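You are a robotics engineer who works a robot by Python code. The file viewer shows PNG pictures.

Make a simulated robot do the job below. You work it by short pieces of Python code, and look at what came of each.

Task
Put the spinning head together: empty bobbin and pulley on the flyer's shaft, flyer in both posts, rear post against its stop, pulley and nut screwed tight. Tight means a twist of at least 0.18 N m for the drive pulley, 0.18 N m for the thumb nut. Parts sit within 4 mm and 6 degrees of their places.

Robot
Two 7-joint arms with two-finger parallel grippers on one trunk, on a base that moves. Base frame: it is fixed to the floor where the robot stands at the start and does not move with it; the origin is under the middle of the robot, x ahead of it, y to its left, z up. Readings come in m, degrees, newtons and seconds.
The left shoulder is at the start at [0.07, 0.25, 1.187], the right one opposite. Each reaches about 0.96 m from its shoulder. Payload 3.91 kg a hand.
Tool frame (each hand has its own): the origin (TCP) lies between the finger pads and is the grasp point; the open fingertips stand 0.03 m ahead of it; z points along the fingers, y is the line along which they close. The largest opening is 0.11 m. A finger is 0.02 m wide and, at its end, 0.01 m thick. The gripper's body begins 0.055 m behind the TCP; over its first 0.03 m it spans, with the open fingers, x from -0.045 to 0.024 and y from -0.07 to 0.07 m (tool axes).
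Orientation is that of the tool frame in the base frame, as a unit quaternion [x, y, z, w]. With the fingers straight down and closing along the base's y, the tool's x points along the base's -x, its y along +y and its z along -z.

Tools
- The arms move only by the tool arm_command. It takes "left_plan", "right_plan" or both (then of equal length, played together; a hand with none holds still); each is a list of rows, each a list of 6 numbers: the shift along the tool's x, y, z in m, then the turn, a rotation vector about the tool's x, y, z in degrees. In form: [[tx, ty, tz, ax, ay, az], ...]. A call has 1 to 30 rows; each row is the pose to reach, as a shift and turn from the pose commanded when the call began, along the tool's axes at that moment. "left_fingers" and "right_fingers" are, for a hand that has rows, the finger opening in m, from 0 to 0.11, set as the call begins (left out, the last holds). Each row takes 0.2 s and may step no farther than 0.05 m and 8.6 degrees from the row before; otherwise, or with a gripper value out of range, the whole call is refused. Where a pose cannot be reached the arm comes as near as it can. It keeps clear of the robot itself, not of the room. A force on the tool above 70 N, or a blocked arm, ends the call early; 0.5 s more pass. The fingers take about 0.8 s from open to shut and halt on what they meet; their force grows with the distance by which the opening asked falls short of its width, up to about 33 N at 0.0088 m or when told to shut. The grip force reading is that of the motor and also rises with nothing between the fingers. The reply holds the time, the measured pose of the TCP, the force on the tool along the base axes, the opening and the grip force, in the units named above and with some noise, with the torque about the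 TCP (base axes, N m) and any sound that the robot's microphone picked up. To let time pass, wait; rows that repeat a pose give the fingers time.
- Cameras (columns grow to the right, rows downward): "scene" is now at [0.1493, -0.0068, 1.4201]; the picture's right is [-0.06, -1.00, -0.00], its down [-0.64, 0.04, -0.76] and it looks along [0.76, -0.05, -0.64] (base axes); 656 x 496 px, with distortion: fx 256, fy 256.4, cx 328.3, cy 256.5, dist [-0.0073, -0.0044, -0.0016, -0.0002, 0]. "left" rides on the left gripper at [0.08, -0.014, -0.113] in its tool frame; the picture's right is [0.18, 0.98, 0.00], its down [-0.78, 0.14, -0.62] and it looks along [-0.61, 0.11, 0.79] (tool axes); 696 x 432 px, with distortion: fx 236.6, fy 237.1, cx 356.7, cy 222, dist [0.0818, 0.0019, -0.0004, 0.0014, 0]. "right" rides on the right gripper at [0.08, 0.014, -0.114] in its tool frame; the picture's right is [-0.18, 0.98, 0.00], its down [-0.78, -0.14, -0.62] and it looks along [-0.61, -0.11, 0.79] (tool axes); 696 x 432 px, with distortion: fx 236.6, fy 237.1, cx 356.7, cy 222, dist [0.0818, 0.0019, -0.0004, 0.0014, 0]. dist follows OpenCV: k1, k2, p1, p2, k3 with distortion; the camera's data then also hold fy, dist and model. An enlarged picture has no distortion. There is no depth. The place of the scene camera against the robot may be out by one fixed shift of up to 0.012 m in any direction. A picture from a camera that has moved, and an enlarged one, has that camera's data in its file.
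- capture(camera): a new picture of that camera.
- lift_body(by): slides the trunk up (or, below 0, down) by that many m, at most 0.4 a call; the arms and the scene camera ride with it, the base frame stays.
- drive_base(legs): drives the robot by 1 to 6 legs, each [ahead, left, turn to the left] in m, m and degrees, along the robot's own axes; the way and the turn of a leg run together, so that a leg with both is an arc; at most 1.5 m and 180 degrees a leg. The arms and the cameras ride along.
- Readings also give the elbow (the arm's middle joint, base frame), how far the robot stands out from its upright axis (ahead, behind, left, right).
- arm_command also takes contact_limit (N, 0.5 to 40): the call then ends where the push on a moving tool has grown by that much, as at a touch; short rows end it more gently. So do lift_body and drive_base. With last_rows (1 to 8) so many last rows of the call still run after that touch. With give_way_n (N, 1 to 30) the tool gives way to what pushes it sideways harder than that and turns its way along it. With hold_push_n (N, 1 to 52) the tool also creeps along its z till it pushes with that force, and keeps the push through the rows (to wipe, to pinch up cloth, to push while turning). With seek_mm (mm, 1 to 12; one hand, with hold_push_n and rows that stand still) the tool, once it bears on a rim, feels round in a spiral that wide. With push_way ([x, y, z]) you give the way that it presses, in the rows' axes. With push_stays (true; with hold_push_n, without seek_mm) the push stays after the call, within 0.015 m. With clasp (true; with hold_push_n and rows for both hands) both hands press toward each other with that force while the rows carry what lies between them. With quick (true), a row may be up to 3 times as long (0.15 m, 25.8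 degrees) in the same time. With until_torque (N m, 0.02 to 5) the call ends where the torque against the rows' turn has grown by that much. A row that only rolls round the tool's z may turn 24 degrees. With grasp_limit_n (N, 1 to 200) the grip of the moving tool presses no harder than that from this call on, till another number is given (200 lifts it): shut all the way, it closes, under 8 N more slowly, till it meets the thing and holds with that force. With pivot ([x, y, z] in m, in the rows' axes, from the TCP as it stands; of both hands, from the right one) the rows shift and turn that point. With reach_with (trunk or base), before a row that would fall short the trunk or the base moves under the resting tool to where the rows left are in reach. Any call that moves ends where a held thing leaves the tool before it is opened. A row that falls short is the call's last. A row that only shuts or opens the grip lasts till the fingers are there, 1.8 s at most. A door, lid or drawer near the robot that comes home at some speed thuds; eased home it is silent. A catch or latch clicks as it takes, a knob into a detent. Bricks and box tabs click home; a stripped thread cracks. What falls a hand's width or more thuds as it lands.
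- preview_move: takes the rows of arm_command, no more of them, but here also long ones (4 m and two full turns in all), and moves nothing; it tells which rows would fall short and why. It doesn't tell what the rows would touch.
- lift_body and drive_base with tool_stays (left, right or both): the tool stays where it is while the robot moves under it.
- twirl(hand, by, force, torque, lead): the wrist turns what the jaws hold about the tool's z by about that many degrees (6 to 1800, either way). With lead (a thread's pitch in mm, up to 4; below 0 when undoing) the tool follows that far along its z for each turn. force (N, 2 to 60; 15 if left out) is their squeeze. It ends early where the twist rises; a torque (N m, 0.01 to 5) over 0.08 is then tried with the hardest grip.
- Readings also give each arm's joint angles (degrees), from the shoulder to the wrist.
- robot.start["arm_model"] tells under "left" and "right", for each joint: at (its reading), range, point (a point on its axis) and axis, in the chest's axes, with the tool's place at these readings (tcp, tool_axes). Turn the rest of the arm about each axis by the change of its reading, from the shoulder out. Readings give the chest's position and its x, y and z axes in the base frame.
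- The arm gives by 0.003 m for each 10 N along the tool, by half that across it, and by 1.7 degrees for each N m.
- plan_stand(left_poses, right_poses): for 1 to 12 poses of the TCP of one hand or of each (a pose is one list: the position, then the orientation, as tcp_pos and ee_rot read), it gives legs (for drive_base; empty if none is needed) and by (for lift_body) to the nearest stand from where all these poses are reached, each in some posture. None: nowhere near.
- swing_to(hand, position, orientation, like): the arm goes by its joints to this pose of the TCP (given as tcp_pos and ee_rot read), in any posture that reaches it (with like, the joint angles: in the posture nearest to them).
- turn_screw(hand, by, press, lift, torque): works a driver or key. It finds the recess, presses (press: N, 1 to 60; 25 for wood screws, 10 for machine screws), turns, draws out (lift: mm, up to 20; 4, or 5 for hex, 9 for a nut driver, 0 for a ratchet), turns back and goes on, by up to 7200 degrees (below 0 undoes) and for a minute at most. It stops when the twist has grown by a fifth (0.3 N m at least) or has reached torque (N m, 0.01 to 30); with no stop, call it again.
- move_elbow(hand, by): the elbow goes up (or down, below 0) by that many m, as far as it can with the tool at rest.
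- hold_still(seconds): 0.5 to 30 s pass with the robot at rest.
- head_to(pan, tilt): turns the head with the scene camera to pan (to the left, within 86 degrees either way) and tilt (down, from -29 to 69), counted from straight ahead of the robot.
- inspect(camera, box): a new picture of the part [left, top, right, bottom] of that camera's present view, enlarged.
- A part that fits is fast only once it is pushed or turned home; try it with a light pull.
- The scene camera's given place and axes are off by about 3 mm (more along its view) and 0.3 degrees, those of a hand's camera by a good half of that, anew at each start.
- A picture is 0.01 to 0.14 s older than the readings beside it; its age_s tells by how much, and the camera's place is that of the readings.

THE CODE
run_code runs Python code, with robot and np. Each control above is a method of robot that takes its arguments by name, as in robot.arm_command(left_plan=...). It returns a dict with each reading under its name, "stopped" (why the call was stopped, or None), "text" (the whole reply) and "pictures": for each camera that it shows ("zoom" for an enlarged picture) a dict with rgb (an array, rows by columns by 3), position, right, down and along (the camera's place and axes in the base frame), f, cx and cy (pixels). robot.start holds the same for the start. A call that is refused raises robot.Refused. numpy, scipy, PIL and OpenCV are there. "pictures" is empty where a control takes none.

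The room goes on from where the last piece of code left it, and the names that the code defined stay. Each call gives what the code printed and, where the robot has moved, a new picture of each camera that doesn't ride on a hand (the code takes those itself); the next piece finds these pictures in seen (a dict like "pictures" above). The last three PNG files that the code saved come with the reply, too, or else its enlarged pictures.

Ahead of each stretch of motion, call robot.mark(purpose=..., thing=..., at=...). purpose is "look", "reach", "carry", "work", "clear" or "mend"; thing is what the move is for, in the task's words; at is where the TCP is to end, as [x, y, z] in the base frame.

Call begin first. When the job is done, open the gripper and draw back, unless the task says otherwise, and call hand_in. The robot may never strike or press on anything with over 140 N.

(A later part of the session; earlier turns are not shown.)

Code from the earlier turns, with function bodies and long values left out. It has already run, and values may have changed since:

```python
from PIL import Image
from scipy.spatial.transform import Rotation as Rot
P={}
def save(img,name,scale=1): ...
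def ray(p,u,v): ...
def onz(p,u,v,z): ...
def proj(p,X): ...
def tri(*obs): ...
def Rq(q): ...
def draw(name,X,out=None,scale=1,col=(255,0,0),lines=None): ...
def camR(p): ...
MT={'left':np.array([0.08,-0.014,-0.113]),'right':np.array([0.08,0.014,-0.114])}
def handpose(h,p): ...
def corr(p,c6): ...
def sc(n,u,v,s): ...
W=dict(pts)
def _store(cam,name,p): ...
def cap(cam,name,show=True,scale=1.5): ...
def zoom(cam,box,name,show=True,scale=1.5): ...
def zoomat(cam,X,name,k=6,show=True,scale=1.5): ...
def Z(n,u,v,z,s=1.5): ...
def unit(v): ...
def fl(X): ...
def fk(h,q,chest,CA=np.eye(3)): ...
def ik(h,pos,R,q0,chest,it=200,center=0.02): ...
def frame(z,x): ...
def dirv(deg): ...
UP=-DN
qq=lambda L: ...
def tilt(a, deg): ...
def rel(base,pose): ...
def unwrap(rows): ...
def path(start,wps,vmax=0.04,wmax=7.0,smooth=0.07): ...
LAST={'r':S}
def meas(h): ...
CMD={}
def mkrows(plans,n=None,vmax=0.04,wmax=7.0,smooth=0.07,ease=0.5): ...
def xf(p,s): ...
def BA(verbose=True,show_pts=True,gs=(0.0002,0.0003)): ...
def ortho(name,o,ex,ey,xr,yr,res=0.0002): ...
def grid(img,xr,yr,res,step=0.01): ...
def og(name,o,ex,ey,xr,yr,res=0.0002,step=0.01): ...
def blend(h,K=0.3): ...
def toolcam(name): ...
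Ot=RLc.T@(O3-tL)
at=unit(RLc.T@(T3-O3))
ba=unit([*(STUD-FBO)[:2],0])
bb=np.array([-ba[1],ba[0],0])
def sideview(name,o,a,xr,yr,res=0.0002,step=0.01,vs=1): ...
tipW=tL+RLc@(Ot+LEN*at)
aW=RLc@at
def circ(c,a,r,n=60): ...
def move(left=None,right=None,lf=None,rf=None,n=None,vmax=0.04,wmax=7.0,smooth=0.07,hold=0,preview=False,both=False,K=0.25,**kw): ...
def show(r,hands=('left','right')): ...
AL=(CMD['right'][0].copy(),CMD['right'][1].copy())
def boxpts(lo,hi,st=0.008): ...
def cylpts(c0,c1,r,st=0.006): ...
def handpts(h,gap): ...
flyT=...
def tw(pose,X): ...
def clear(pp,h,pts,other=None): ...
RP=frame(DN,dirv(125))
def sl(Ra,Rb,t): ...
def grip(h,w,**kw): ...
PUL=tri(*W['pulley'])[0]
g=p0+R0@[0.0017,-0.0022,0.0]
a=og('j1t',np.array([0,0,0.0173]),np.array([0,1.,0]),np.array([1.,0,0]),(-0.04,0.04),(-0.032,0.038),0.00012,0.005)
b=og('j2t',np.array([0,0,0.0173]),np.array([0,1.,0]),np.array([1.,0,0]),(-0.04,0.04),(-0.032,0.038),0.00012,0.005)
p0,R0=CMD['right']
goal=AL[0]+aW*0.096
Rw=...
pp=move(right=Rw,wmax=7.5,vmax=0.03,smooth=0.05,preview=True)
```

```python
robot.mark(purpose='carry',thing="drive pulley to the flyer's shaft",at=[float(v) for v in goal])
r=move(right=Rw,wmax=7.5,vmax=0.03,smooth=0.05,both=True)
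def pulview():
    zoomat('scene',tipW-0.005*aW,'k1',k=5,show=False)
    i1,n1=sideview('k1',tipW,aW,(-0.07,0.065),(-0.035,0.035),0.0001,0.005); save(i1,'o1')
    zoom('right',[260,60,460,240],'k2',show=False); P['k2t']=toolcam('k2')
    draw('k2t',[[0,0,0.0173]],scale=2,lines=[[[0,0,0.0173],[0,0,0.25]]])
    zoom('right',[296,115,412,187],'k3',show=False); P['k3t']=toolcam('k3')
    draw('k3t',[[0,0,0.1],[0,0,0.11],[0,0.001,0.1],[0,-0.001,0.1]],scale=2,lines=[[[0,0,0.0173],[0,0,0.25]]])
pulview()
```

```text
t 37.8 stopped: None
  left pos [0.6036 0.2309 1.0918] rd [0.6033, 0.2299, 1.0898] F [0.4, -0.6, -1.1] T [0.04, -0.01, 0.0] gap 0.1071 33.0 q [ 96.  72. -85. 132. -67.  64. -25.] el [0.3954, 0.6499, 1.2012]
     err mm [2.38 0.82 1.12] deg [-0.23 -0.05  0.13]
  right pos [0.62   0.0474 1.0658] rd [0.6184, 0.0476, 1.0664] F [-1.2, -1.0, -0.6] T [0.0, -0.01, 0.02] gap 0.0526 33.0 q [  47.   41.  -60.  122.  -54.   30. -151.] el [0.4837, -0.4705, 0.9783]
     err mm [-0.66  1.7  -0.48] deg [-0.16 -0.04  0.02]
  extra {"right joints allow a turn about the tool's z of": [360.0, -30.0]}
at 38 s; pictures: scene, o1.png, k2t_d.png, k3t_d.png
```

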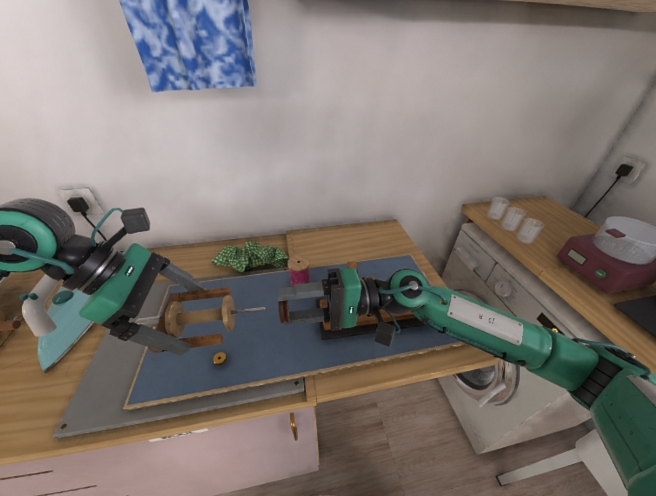

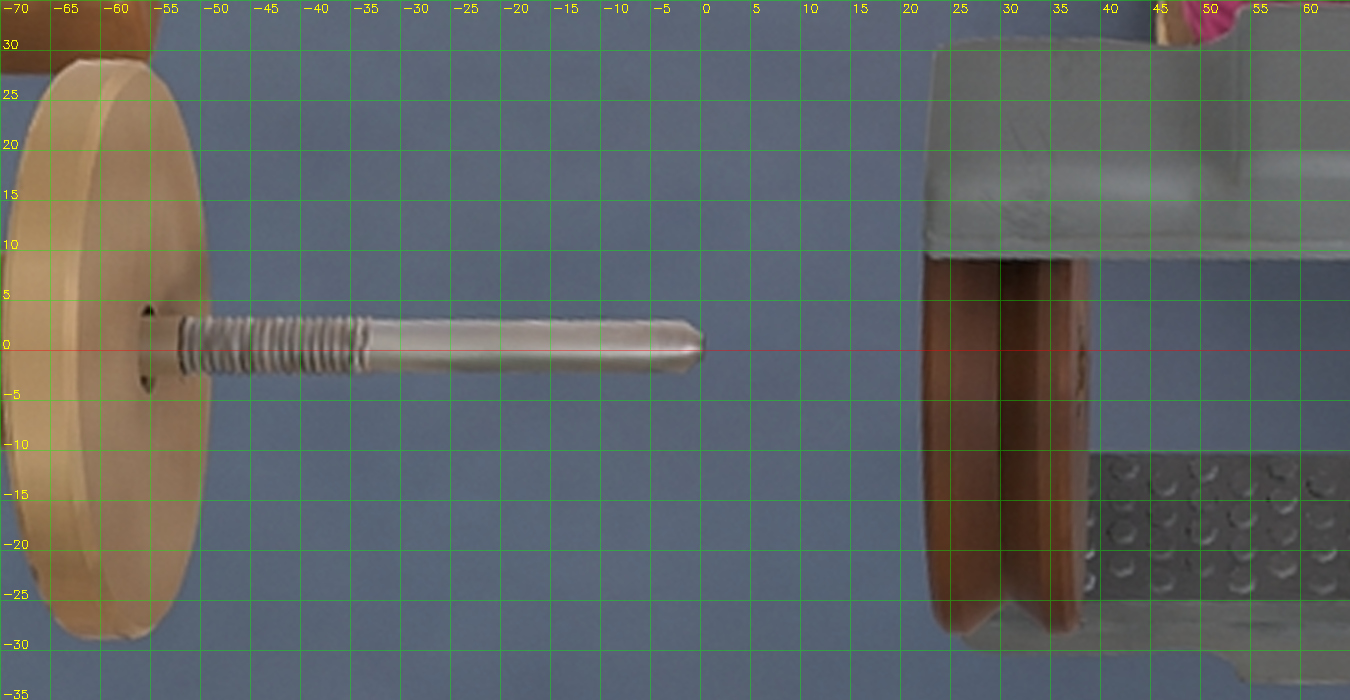

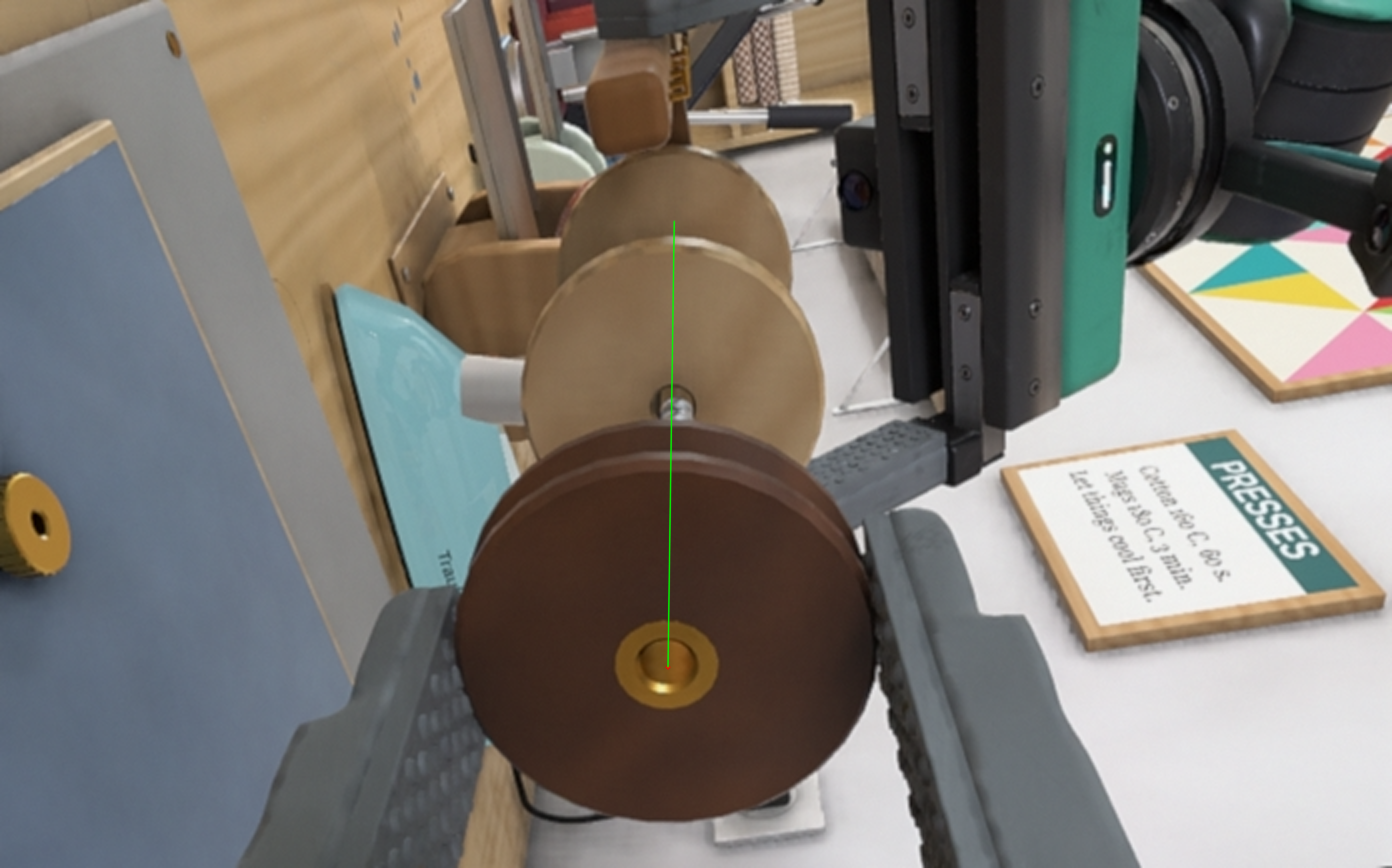

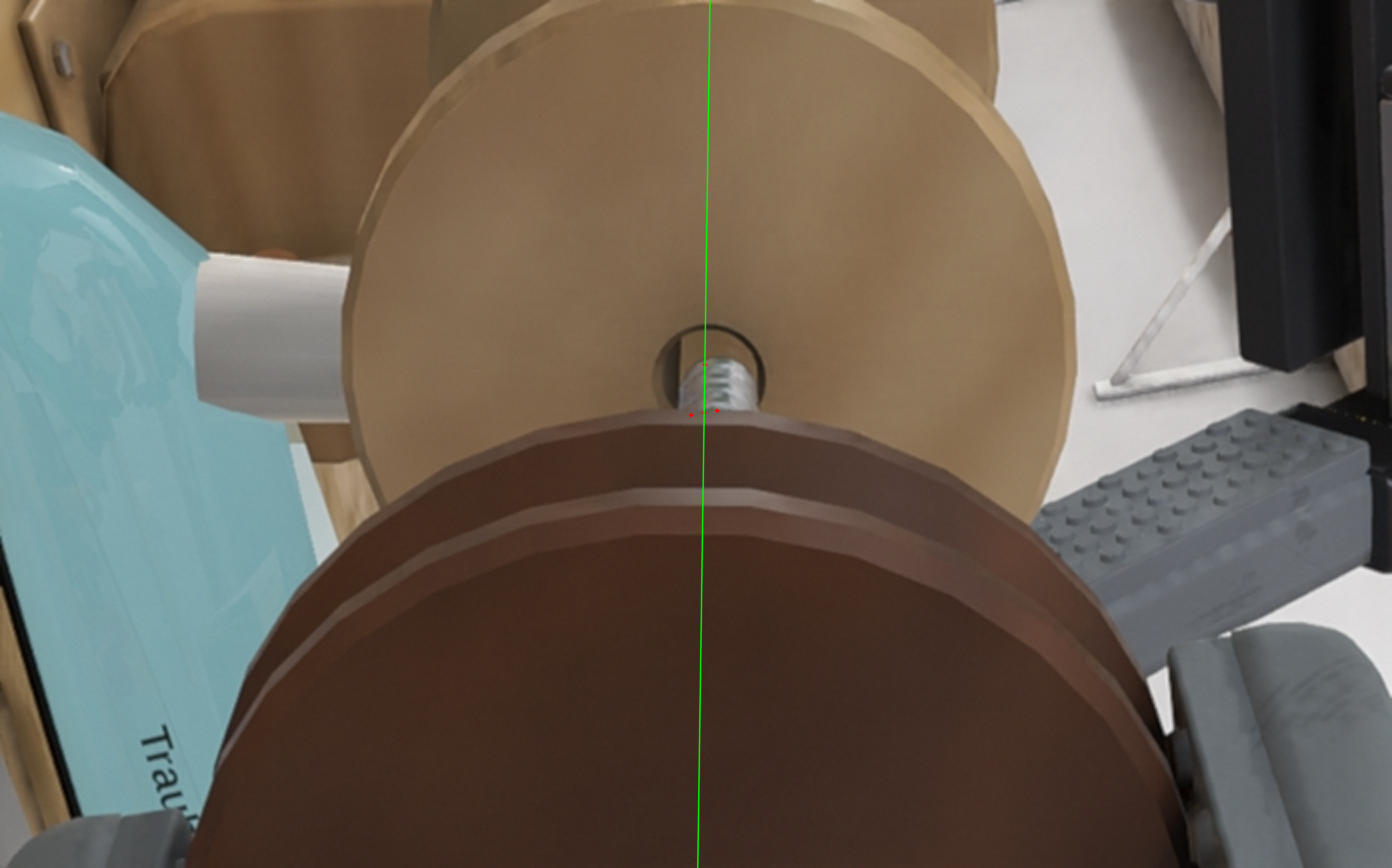

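```python
p0,R0=CMD['right']; d=0.0014*bb+np.array([0,0,0.00115])
goal=p0+d-aW*0.054
robot.mark(purpose='carry',thing="drive pulley onto the flyer's shaft",at=[float(v) for v in goal])
r=move(right=[(p0+d-aW*0.012,R0),(goal,R0)],n=14,smooth=0.02,contact_limit=4,both=True,K=0)
def pulview():
    zoomat('scene',tipW-0.02*aW,'k1',k=6,show=False)
    i1,n1=sideview('k1',tipW,aW,(-0.07,0.01),(-0.035,0.035),0.000125,0.005)
    zoom('right',[296,170,412,242],'k3',show=False); P['k3t']=toolcam('k3')
    draw('k3t',[[0,0,z] for z in (0.0173,0.01,0,-0.01,-0.02)],lines=[[[0,0,0.0173],[0,0,-0.03]]],scale=1.29,out='o2')
    i2=np.array(Image.open('o2.png'))[:560,150:750]; import os; os.remove('o2.png')
    save(np.hstack([i1[:len(i2)],i2[:len(i1)]]),'o1')
pulview()
```

```text
t 40.9 stopped: None
  left pos [0.6037 0.2313 1.0916] rd [0.6033, 0.2303, 1.0897] F [0.4, -0.2, -1.3] T [0.01, 0.06, 0.0] gap 0.1071 33.2 q [ 96.  72. -85. 132. -67.  64. -25.] el [0.3954, 0.6499, 1.2012]
     err mm [2.44 1.25 0.92] deg [-0.26 -0.03  0.15]
  right pos [0.6172 0.1008 1.0675] rd [0.6147, 0.1011, 1.0671] F [0.4, -1.3, -0.5] T [0.0, -0.01, -0.02] gap 0.0526 33.5 q [  53.   35.  -67.  120.  -60.   24. -144.] el [0.5264, -0.4347, 0.9861]
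     err mm [ 0.81  0.83 -0.18] deg [-0.27 -0.17  0.03]
  extra {"right joints allow a turn about the tool's z of": [360.0, -40.0]}
at 41 s; pictures: scene, o1.png
```

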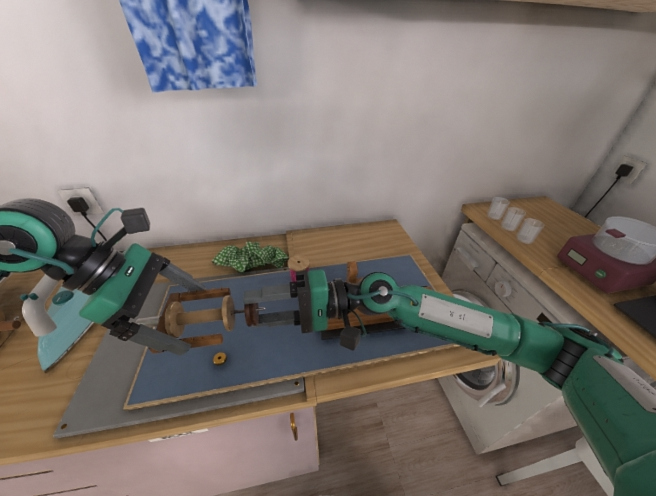

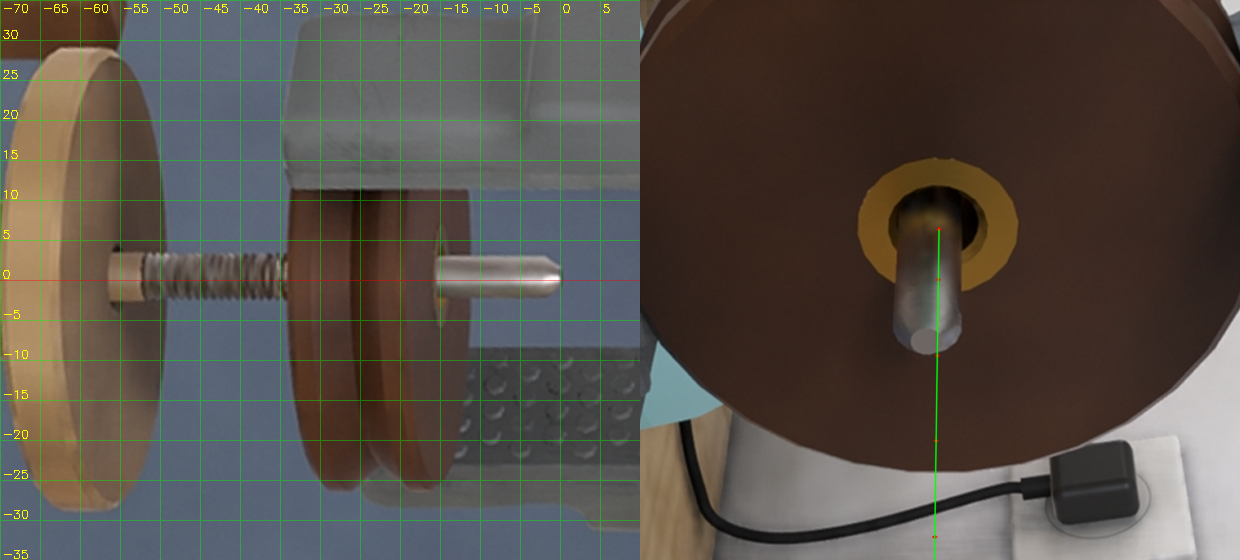

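```python
p0,R0=CMD['right']; d=0.0003*bb+np.array([0,0,-0.00065])
goal=p0+d-aW*0.018
robot.mark(purpose='carry',thing="drive pulley up to the shaft's thread",at=[float(v) for v in p0+d-aW*0.004])
r=move(right=[(p0+d-aW*0.001,R0),(goal,R0)],n=18,smooth=0.01,contact_limit=2.5,both=True,K=0)
pulview()
```

```text
t 45.0 stopped: None
  left pos [0.6034 0.2313 1.0915] rd [0.6031, 0.2302, 1.0895] F [-0.8, -0.4, -1.8] T [0.01, 0.04, -0.01] gap 0.1071 33.1 q [ 96.  72. -85. 132. -67.  64. -26.] el [0.3954, 0.6499, 1.2012]
     err mm [2.19 1.21 0.73] deg [-0.2  -0.01  0.04]
  right pos [0.6145 0.1192 1.0666] rd [0.6147, 0.1177, 1.0656] F [0.6, 0.2, 0.1] T [0.08, -0.03, -0.02] gap 0.0526 33.6 q [  54.   32.  -69.  119.  -62.   22. -142.] el [0.5357, -0.4203, 0.988]
     err mm [-0.42  1.22 -0.54] deg [-0.34 -0.05  0.07]
  extra {"right joints allow a turn about the tool's z of": [360.0, -40.0]}
at 45 s; pictures: scene, o1.png
```

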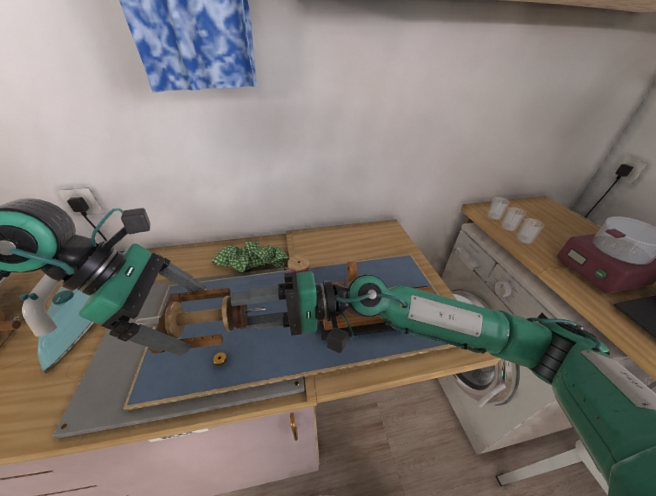

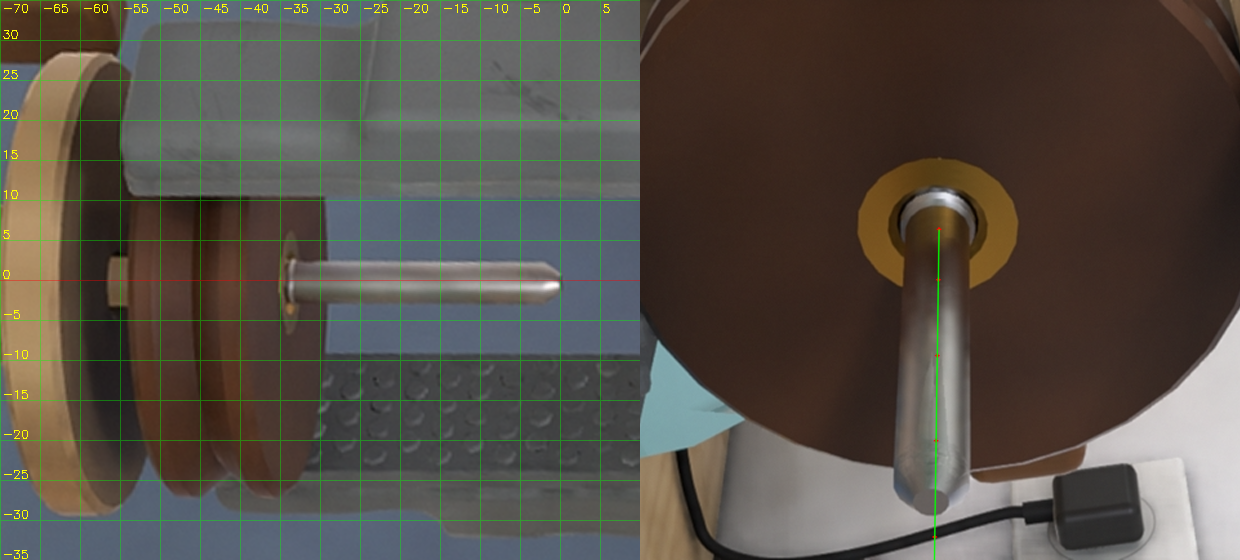

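```python
p0,R0=CMD['right']
goal=p0-aW*0.004
r=move(right=[(goal,R0)],n=7,contact_limit=2.0,both=True,K=0,hold=2)
print((CMD['right'][0]-p0)@-aW)
pulview()
```

```text
t 46.1 stopped: stopped in row 3 (right hand): the force on the tool changed by as much as was asked; the commanded pose now lies on the row's line, as far along as the tool got
  left pos [0.6036 0.2313 1.0917] rd [0.6032, 0.2303, 1.0897] F [-0.4, 0.2, -1.6] T [0.0, 0.0, -0.02] gap 0.1071 32.8 q [ 96.  72. -85. 132. -67.  64. -26.] el [0.3954, 0.6499, 1.2012]
     err mm [2.35 1.21 1.02] deg [-0.28 -0.03  0.1 ]
  right pos [0.6147 0.1192 1.067 ] rd [0.615, 0.1178, 1.0661] F [0.4, -0.5, 0.7] T [-0.03, -0.01, 0.0] gap 0.0526 33.2 q [  54.   32.  -69.  119.  -62.   22. -142.] el [0.5367, -0.4203, 0.991]
     err mm [-0.1   0.72 -0.16] deg [-0.41 -0.07  0.13]
  extra {"right joints allow a turn about the tool's z of": [360.0, -40.0]}
0.0005669923172279913
at 46 s; pictures: scene, o1.png
```

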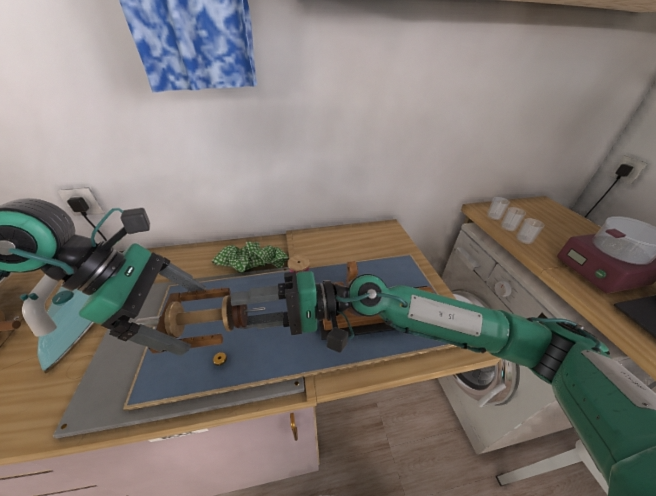

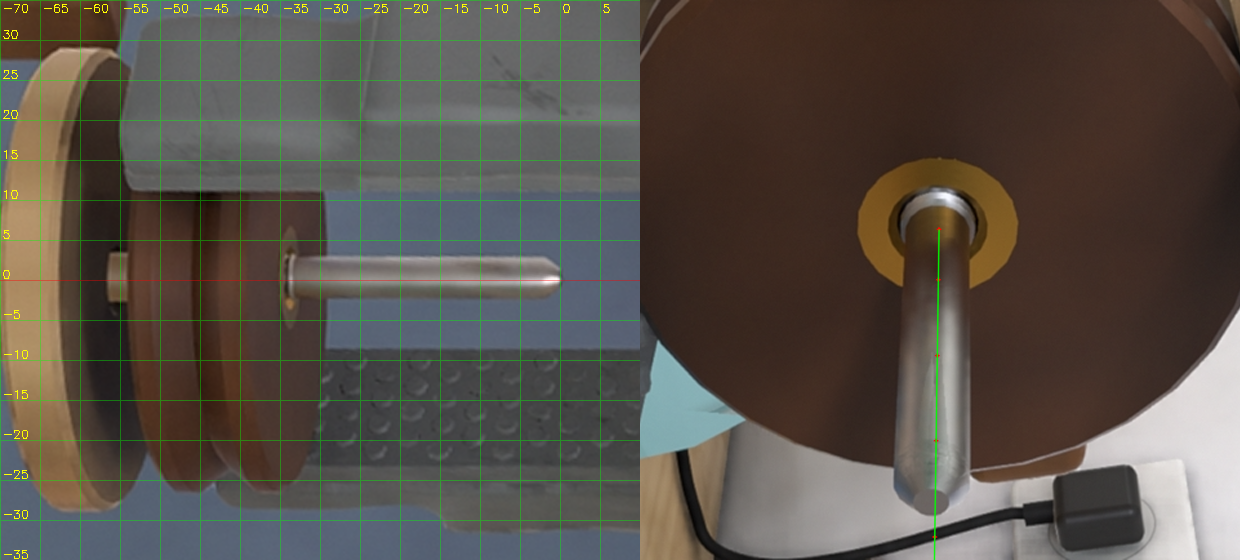

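```python
robot.mark(purpose='work',thing='drive pulley: make room over the front post and screw it on',at=[float(v) for v in CMD['right'][0]+[0,0,0.04]])
r=robot.lift_body(by=0.04)
for h in MT: CMD[h]=(CMD[h][0]+[0,0,0.04],CMD[h][1])
tipW=tipW+[0,0,0.04]; show(r)
def tipz(name='k3'):
    zoom('right',[320,195,390,240],name,show=False); P[name+'t']=toolcam(name)
    return og(name+'t',np.zeros(3),np.array([0,0,-1.]),np.array([0,1.,0]),(-0.03,0.03),(-0.008,0.008),0.00005,0.002)
im0=tipz()
rows=[[0,0,0.0008+0.001*a/360,0,0,a] for a in np.linspace(20,280,14)]
print(robot.preview_move(right_plan=rows)['text'])
save(im0,'o1')
```

```text
t 47.1 stopped: None
  left pos [0.6035 0.2314 1.1306] rd [0.6024, 0.2311, 1.1297] F [-0.5, -0.5, 0.6] T [-0.16, 0.01, -0.05] gap 0.1071 32.9 q [ 95.  72. -84. 133. -67.  64. -26.] el [0.3967, 0.6514, 1.2442]
     err mm [ 2.23  1.39 -0.16] deg [-0.53  0.02  0.16]
  right pos [0.615  0.1197 1.1079] rd [0.6135, 0.1188, 1.1063] F [0.1, -0.5, -1.8] T [-0.1, -0.02, -0.01] gap 0.0526 32.5 q [  54.   32.  -69.  119.  -63.   22. -142.] el [0.5346, -0.4207, 1.0285]
     err mm [0.15 1.19 0.72] deg [-0.41 -0.06  0.11]
every row is in reach
at 47 s; pictures: scene, o1.png
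```

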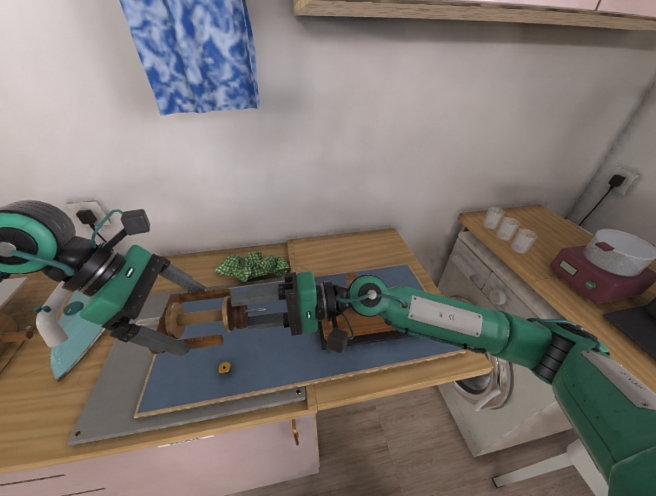

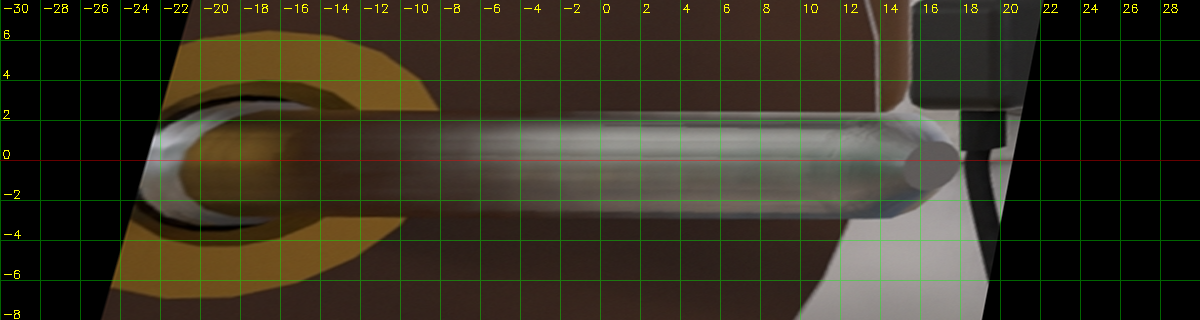

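```python
p0,R0=CMD['right']; dl=R0.T@np.array([0,0,-0.0006])
rows=[[float(dl[0]),float(dl[1]),float(0.0008+0.001*a/360),0,0,float(a)] for a in np.linspace(20,280,14)]
rows=[[float(dl[0]),float(dl[1]),0.0008,0,0,0]]+rows
robot.mark(purpose='work',thing='drive pulley',at=[float(v) for v in p0])
r=robot.arm_command(right_plan=rows,until_torque=0.15)
CMD['right']=(p0+R0@np.array(rows[-1][:3]),R0@Rot.from_rotvec([0,0,np.radians(280)]).as_matrix())
show(r)
im1=tipz(); save(np.vstack([im0,im1]),'o3')
pulview()
```

```text
t 50.6 stopped: None
  left pos [0.6034 0.2304 1.1305] rd [0.6028, 0.2313, 1.1301] F [1.0, 0.0, -2.1] T [0.03, -0.04, -0.02] gap 0.1071 33.0 q [ 95.  72. -84. 132. -67.  64. -25.] el [0.3967, 0.6514, 1.2442]
     err mm [ 2.15  0.33 -0.2 ] deg [-0.3  -0.11  0.21]
  right pos [0.6147 0.1217 1.1077] rd [0.6128, 0.1194, 1.1071] F [-1.0, -0.8, -1.0] T [-0.03, 0.04, 0.13] gap 0.0526 32.9 q [  90.   32. -110.  119.   57.   19.   32.] el [0.5988, -0.4202, 1.2192]
     err mm [0.05 1.62 1.1 ] deg [-0.24 -0.04 -0.27]
  extra {"right joints allow a turn about the tool's z of": [150.0, -320.0]}
at 51 s; pictures: scene, o3.png, o1.png
```

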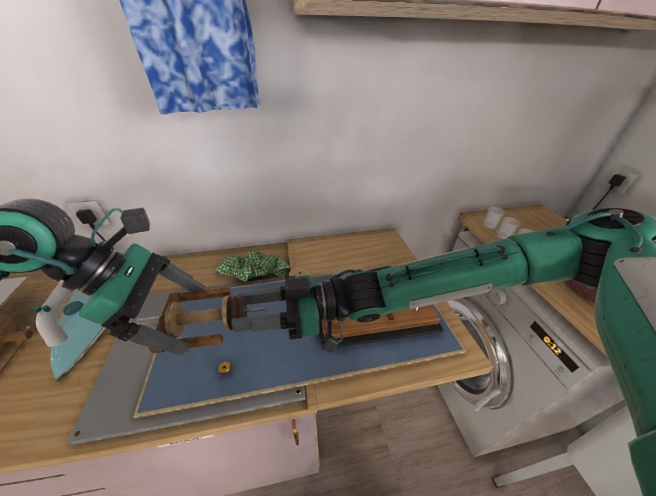

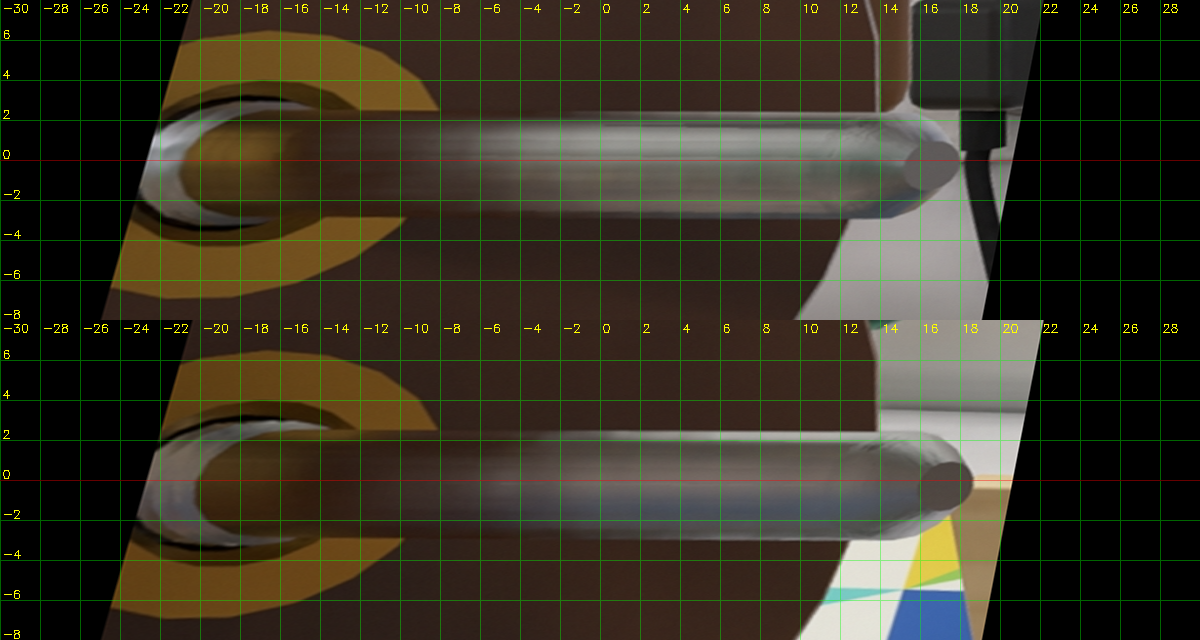

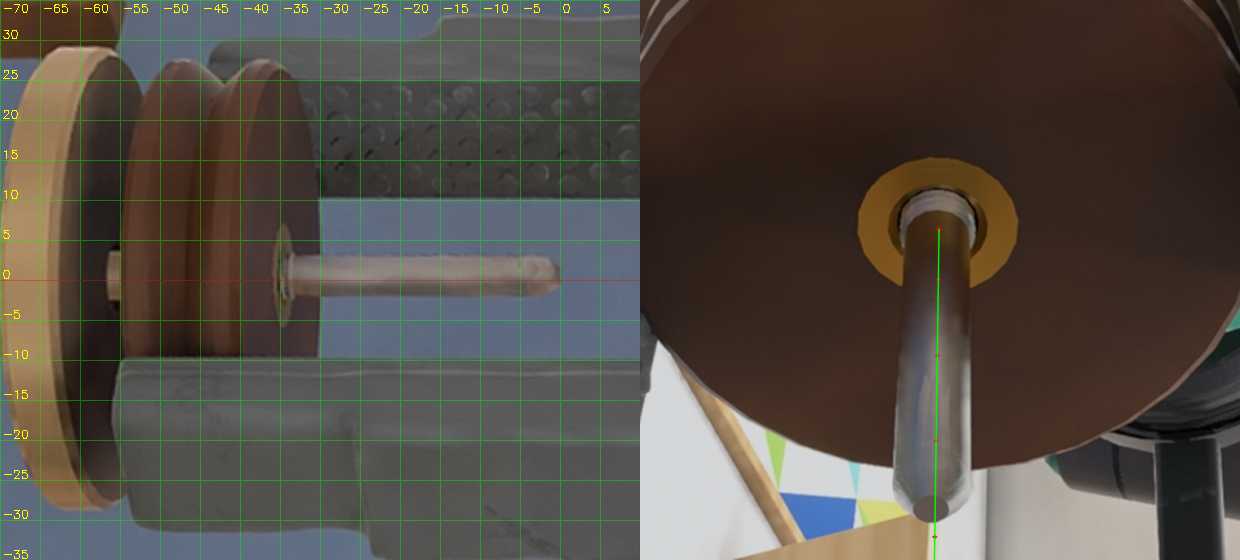

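```python
robot.mark(purpose='work',thing='drive pulley',at=[float(v) for v in CMD['right'][0]-aW*0.003])
r=robot.twirl(hand='right',by=1440,force=15,torque=0.3,lead=1.0)
show(r); print(r['text'][-700:])
im2=tipz(); save(np.vstack([im1,im2]),'o3')
pulview()
```

```text
t 101.3 stopped: the twist at the wrist rose to the torque asked for
  left pos [0.6036 0.2305 1.1303] rd [0.6025, 0.2312, 1.13] F [0.4, 0.5, -1.6] T [0.07, -0.02, 0.01] gap 0.1071 33.0 q [ 95.  72. -84. 133. -67.  64. -25.] el [0.3957, 0.6517, 1.2434]
     err mm [ 2.36  0.49 -0.39] deg [-0.23 -0.08  0.24]
  right pos [0.6144 0.1247 1.1075] rd [0.6136, 0.1248, 1.1073] F [0.5, -0.5, 0.3] T [0.0, 0.02, -0.03] gap 0.0669 0.1 q [ 78.  34. -97. 119.  27.  12.  70.] el [0.5846, -0.4294, 1.1583]
     err mm [-0.23  4.66  0.92] deg [-0.79 11.95 -0.31]
  extra {'left_mean force': [0.27, -0.06, -1.96], 'right_mean force': [0.06, 0.31, 0.21], 'fingers rolled': 1148.0, 'strokes': 9}
36, 0.1248, 1.1073]
right_ee_rot: [-0.418, 0.562, 0.609, 0.372]
right_wrist_force: [0.5, -0.5, 0.3]
right_mean force: [0.06, 0.31, 0.21]
right_torque: [0.0, 0.02, -0.03]
right_finger_gap: 0.0669
right_gripper_force: 0.1
right_joint angles: [78.5, 34.1, -97.0, 119.0, 26.7, 12.1, 69.6]
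right_elbow: [0.5846, -0.4294, 1.1583]
trunk travel left (down, up): [-0.662, 0.278]
robot x, y, heading: [0.181, 0.0275, -0.3]
stands out: [0.509, 0.29, 0.697, 0.528]
chest position: [0.1853, 0.0306, 1.2258]
chest axes: [[1.0, -0.003, -0.0034], [0.003, 1.0, -0.0009], [0.0034, 0.0009, 1.0]]
head pan, tilt: [-3.7, 39.9]
fingers rolled: 1148.0
strokes: 9
stopped: the twist at the wrist rose to the torque asked for
at 101 s; pictures: scene, o3.png, o1.png
```

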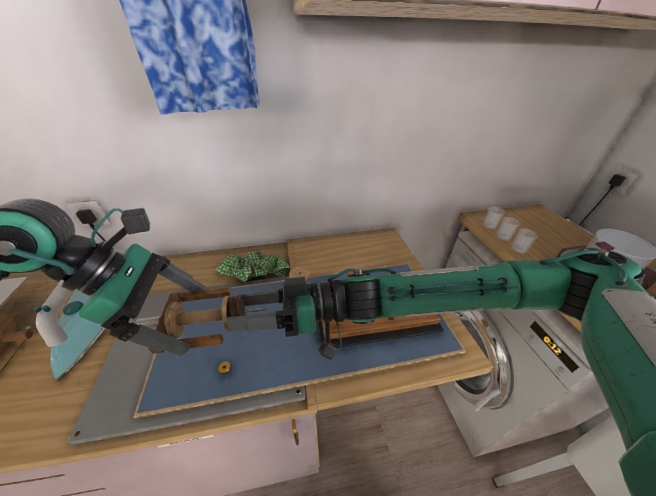

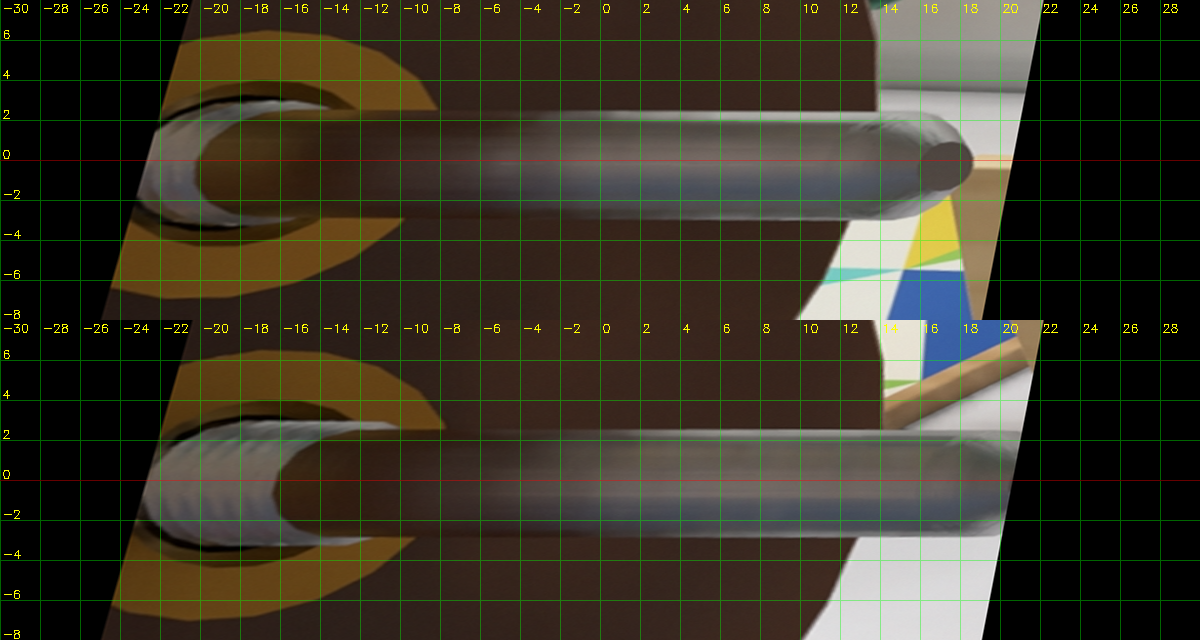

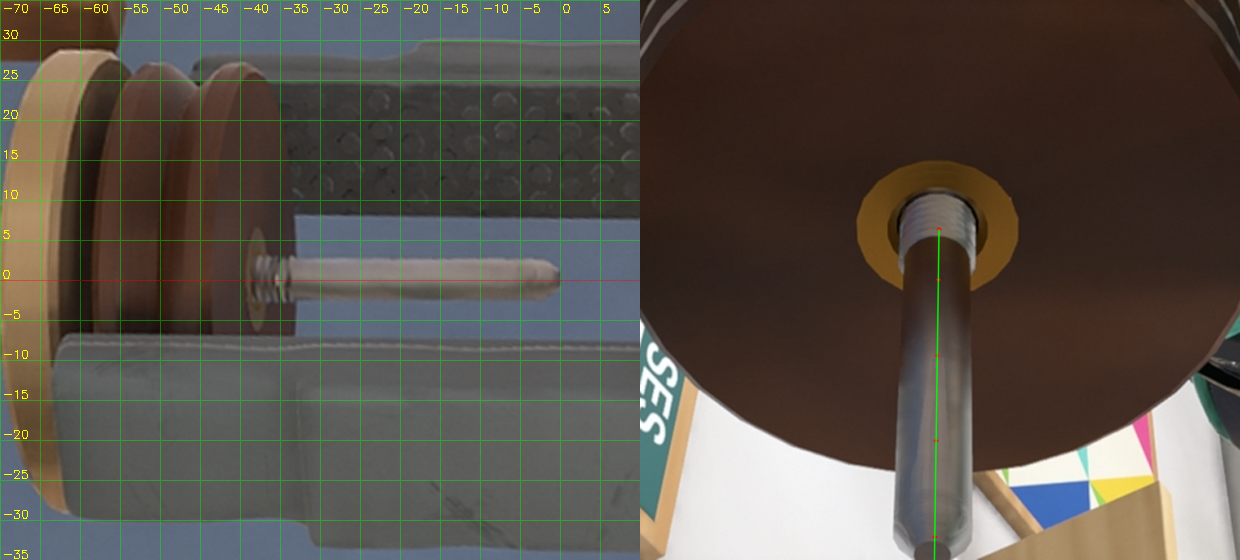

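```python
RBF=tri(*W['rbf'])[0]; FBO=tri(*W['fbo'])[0]; STUD=tri(*W['studtop'])[0]
sub=lambda k,ns:tri(*[o for o in W[k] if o[0] in ns])[0]
ns=('a2','c1','post')
fFR,fNR,sFR,sNR=[sub(k,ns) for k in('footFR','footNR','slotFR','slotNR')]
pa=unit([*((fFR+fNR)/2-RBF)[:2],0]); pb=np.array([-pa[1],pa[0],0]); print('post yaw',np.degrees(np.arctan2(pa[1],pa[0])))
for X in (fFR,fNR,sFR,sNR): print(np.round([(X-RBF)@pa*1e3,(X-RBF)@pb*1e3,(X-RBF)[2]*1e3],1))
a=og('a2',RBF,pb,UP,(-0.025,0.025),(-0.075,0.025),0.00016,0.005)
b=og('c1',RBF-0.013*pb,pa,UP,(-0.01,0.04),(-0.075,0.025),0.00016,0.005)
c=og('a2',FBO,bb,UP,(-0.03,0.03),(-0.075,0.025),0.00016,0.005)
d=og('b1',FBO+0.034*ba,bb,UP,(-0.03,0.03),(-0.075,0.025),0.00016,0.005)
save(np.hstack([a,b,c,d]),'o1')
zt=np.array([0,0,1.])
a=og('a2',np.r_[RBF[:2],fFR[2]],pa,pb,(-0.01,0.095),(-0.025,0.025),0.00016,0.005)
b=og('c1',np.r_[RBF[:2],fFR[2]],pa,pb,(-0.01,0.095),(-0.025,0.025),0.00016,0.005)
ba=unit([*(STUD-FBO)[:2],0]); bb=np.array([-ba[1],ba[0],0]); print('base yaw',np.degrees(np.arctan2(ba[1],ba[0])))
c=og('c1',np.r_[FBO[:2],0.9115],ba,bb,(-0.02,0.295),(-0.05,0.05),0.00024,0.01)
ab=np.hstack([a,b]); w=min(ab.shape[1],c.shape[1])
save(np.vstack([ab[:,:w],c[:,:w]]),'o2')
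for k in('stopNR','stopFR','studtop','studbase'):
    X=tri(*W[k])[0]-FBO; print(k,np.round([X@ba*1e3,X@bb*1e3,X[2]*1e3],1))
```

```text
post yaw -82.09719323631514
[ 84.9  19.4 -60.2]
[ 84.7 -19.4 -60.4]
[ 75.4   4.3 -60.7]
[ 74.9  -4.1 -59.9]
base yaw -84.62218496263377
stopNR [164.2 -20.6 -62.5]
stopFR [164.1  22.6 -62. ]
studtop [233.8  -0.  -49.2]
studbase [233.2   0.1 -67.8]
at 101 s; pictures: o1.png, o2.png
```

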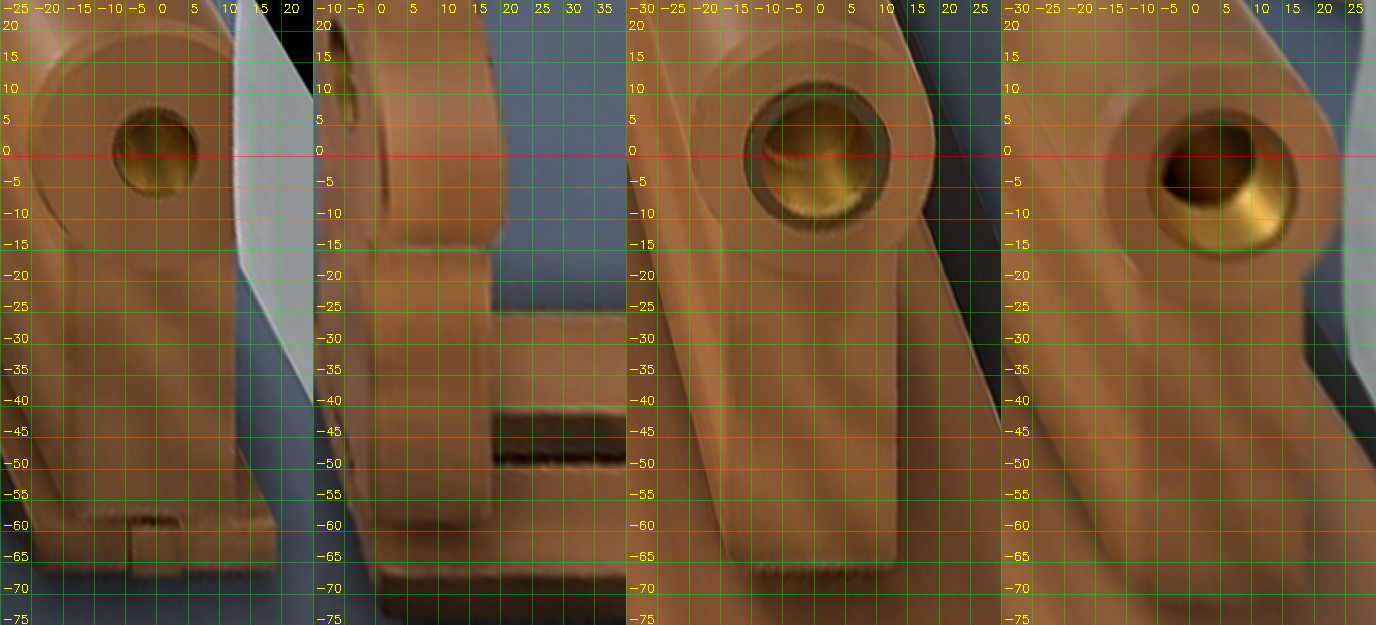

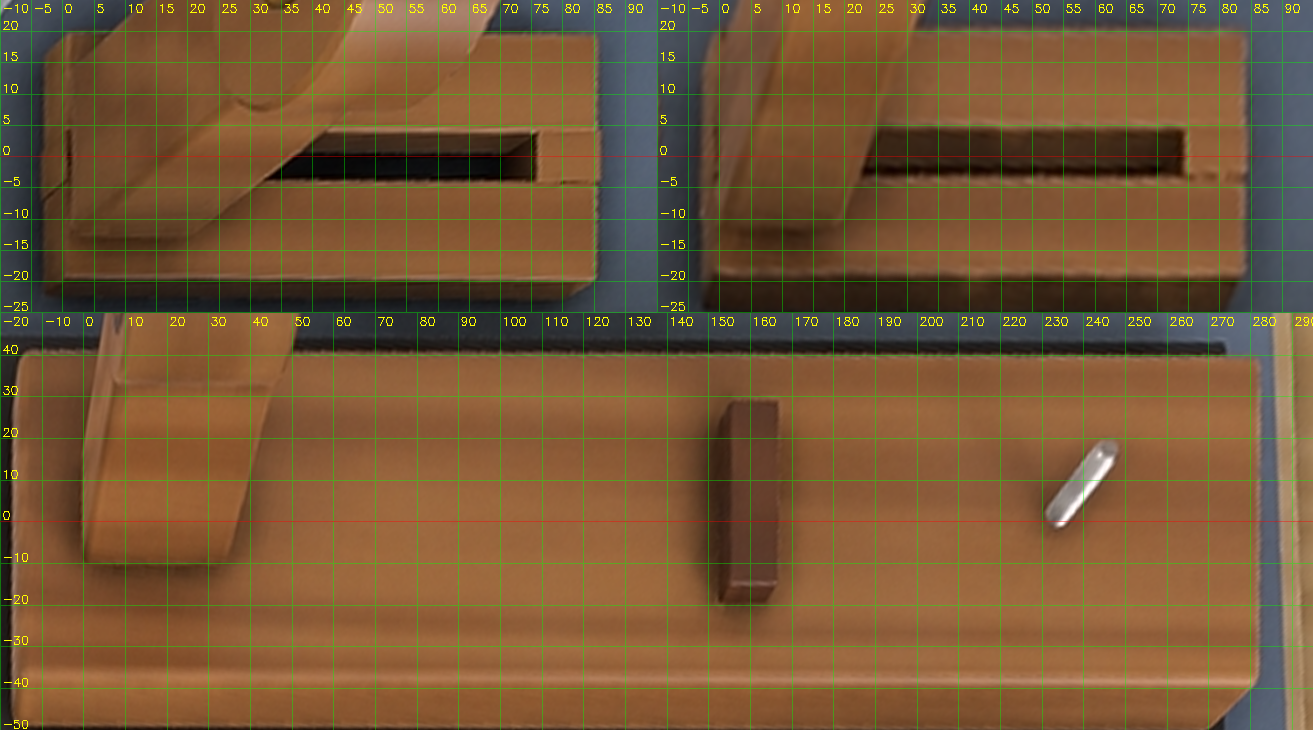

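```python
m=meas('right'); rd=LAST['r']
# commanded pose after twirl: same axis, measured roll
Rm=sl(m[1],Rq(rd['right_ee_rot']),0.5); zc=CMD['right'][1][:,2]
CMD['right']=(CMD['right'][0]+zc*0.0035,frame(zc,Rm[:,0])); blend('right',0.5)
flyT=np.vstack([flyT,cylpts(Ot+.146*at,Ot+.161*at,.027)])
RQ=tilt(-pa,35); gQ=RBF+pa*0.0264+UP*(0.0148-0.0015)
p0,R0=CMD['right']
def roll(R,a): return R@Rot.from_rotvec([0,0,np.radians(a)]).as_matrix()
Rtop=frame(zc,UP); ang=np.degrees(Rot.from_matrix(Rtop.T@R0).as_rotvec()[2])%360; print(ang)
def ori(tr,tt): return roll(sl(Rtop,RQ,tt),ang*(1-tr))
preQ=gQ-RQ[:,2]*0.045
Rw=[(p0+aW*0.07+[0,0,0.002],ori(0.15,0)),(np.array([0.68,-0.03,1.135]),ori(0.45,0.25)),(np.array([0.775,-0.11,1.09]),ori(0.78,0.7)),(preQ,RQ)]
pp=move(right=Rw,wmax=7.6,vmax=0.03,smooth=0.05,preview=True)
clear(pp,'right',handpts('right',0.067),np.vstack([handpts('left',0.107),flyT]))
```

```text
201.96725284419185
right rows 29 max step 0.0173 9.26
every row is in reach
  full [164, 165, 167, 171, 178, 171, 167, 166, 171, 180, 187, 195, 186, 177, 168, 161, 154, 150, 147, 146, 145, 145, 142, 137, 133, 129, 126, 125, 125]
  front [74, 75, 71, 58, 45, 35, 37, 46, 57, 72, 91, 93, 87, 79, 71, 65, 60, 57, 61, 68, 76, 84, 76, 68, 63, 59, 61, 67, 72]
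  rear [182, 182, 178, 167, 152, 140, 129, 124, 124, 122, 121, 126, 134, 142, 146, 138, 129, 118, 107, 98, 88, 78, 66, 55, 45, 37, 31, 28, 28]
  mat [122, 120, 120, 120, 121, 125, 132, 142, 153, 166, 180, 193, 194, 195, 191, 186, 180, 175, 170, 166, 162, 156, 148, 139, 128, 117, 106, 95, 90]
  other [5, 11, 27, 27, 31, 38, 47, 57, 69, 81, 93, 107, 121, 131, 138, 146, 153, 162, 172, 183, 195, 206, 216, 227, 239, 253, 269, 286, 287]
at 101 s; pictures: scene
```

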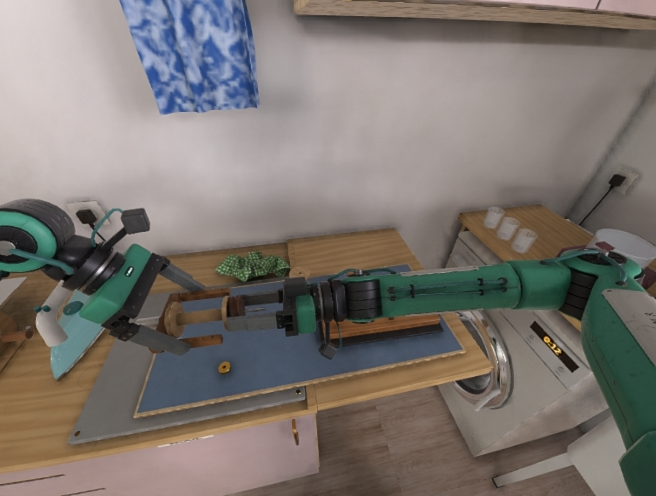

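```python
robot.mark(purpose='reach',thing='rear post',at=[float(v) for v in gQ])
r=move(right=Rw,wmax=7.6,vmax=0.03,smooth=0.05,n=22,quick=True,both=True,K=0.4)
cap('right','m1',scale=1.5)
zoomat('right',RBF+0.01*pa,'m2',k=3,scale=2)
zoomat('scene',RBF+0.03*pa-[0,0,0.01],'m3',k=6,scale=1.5)
```

```text
t 106.2 stopped: None
  left pos [0.6023 0.2298 1.1309] rd [0.6024, 0.2307, 1.1301] F [-0.3, 0.6, -1.9] T [0.03, 0.03, 0.0] gap 0.1071 33.0 q [ 96.  72. -85. 133. -67.  64. -25.] el [0.3981, 0.6506, 1.2429]
     err mm [ 1.09 -0.27  0.13] deg [-0.1   0.03  0.12]
  right pos [ 0.8327 -0.1261  1.0029] rd [0.8313, -0.1271, 1.0021] F [-0.9, -0.4, 0.7] T [0.03, 0.01, 0.01] gap 0.0669 0.0 q [ 86.  42. -94.  85. -61.  64. -64.] el [0.5608, -0.4757, 1.2047]
     err mm [-0.18  0.36  1.51] deg [ 0.46 -0.2  -0.03]
  extra {"right joints allow a turn about the tool's z of": [260.0, -110.0]}
at 106 s; pictures: scene, m1.png, m2.png, m3.png
```

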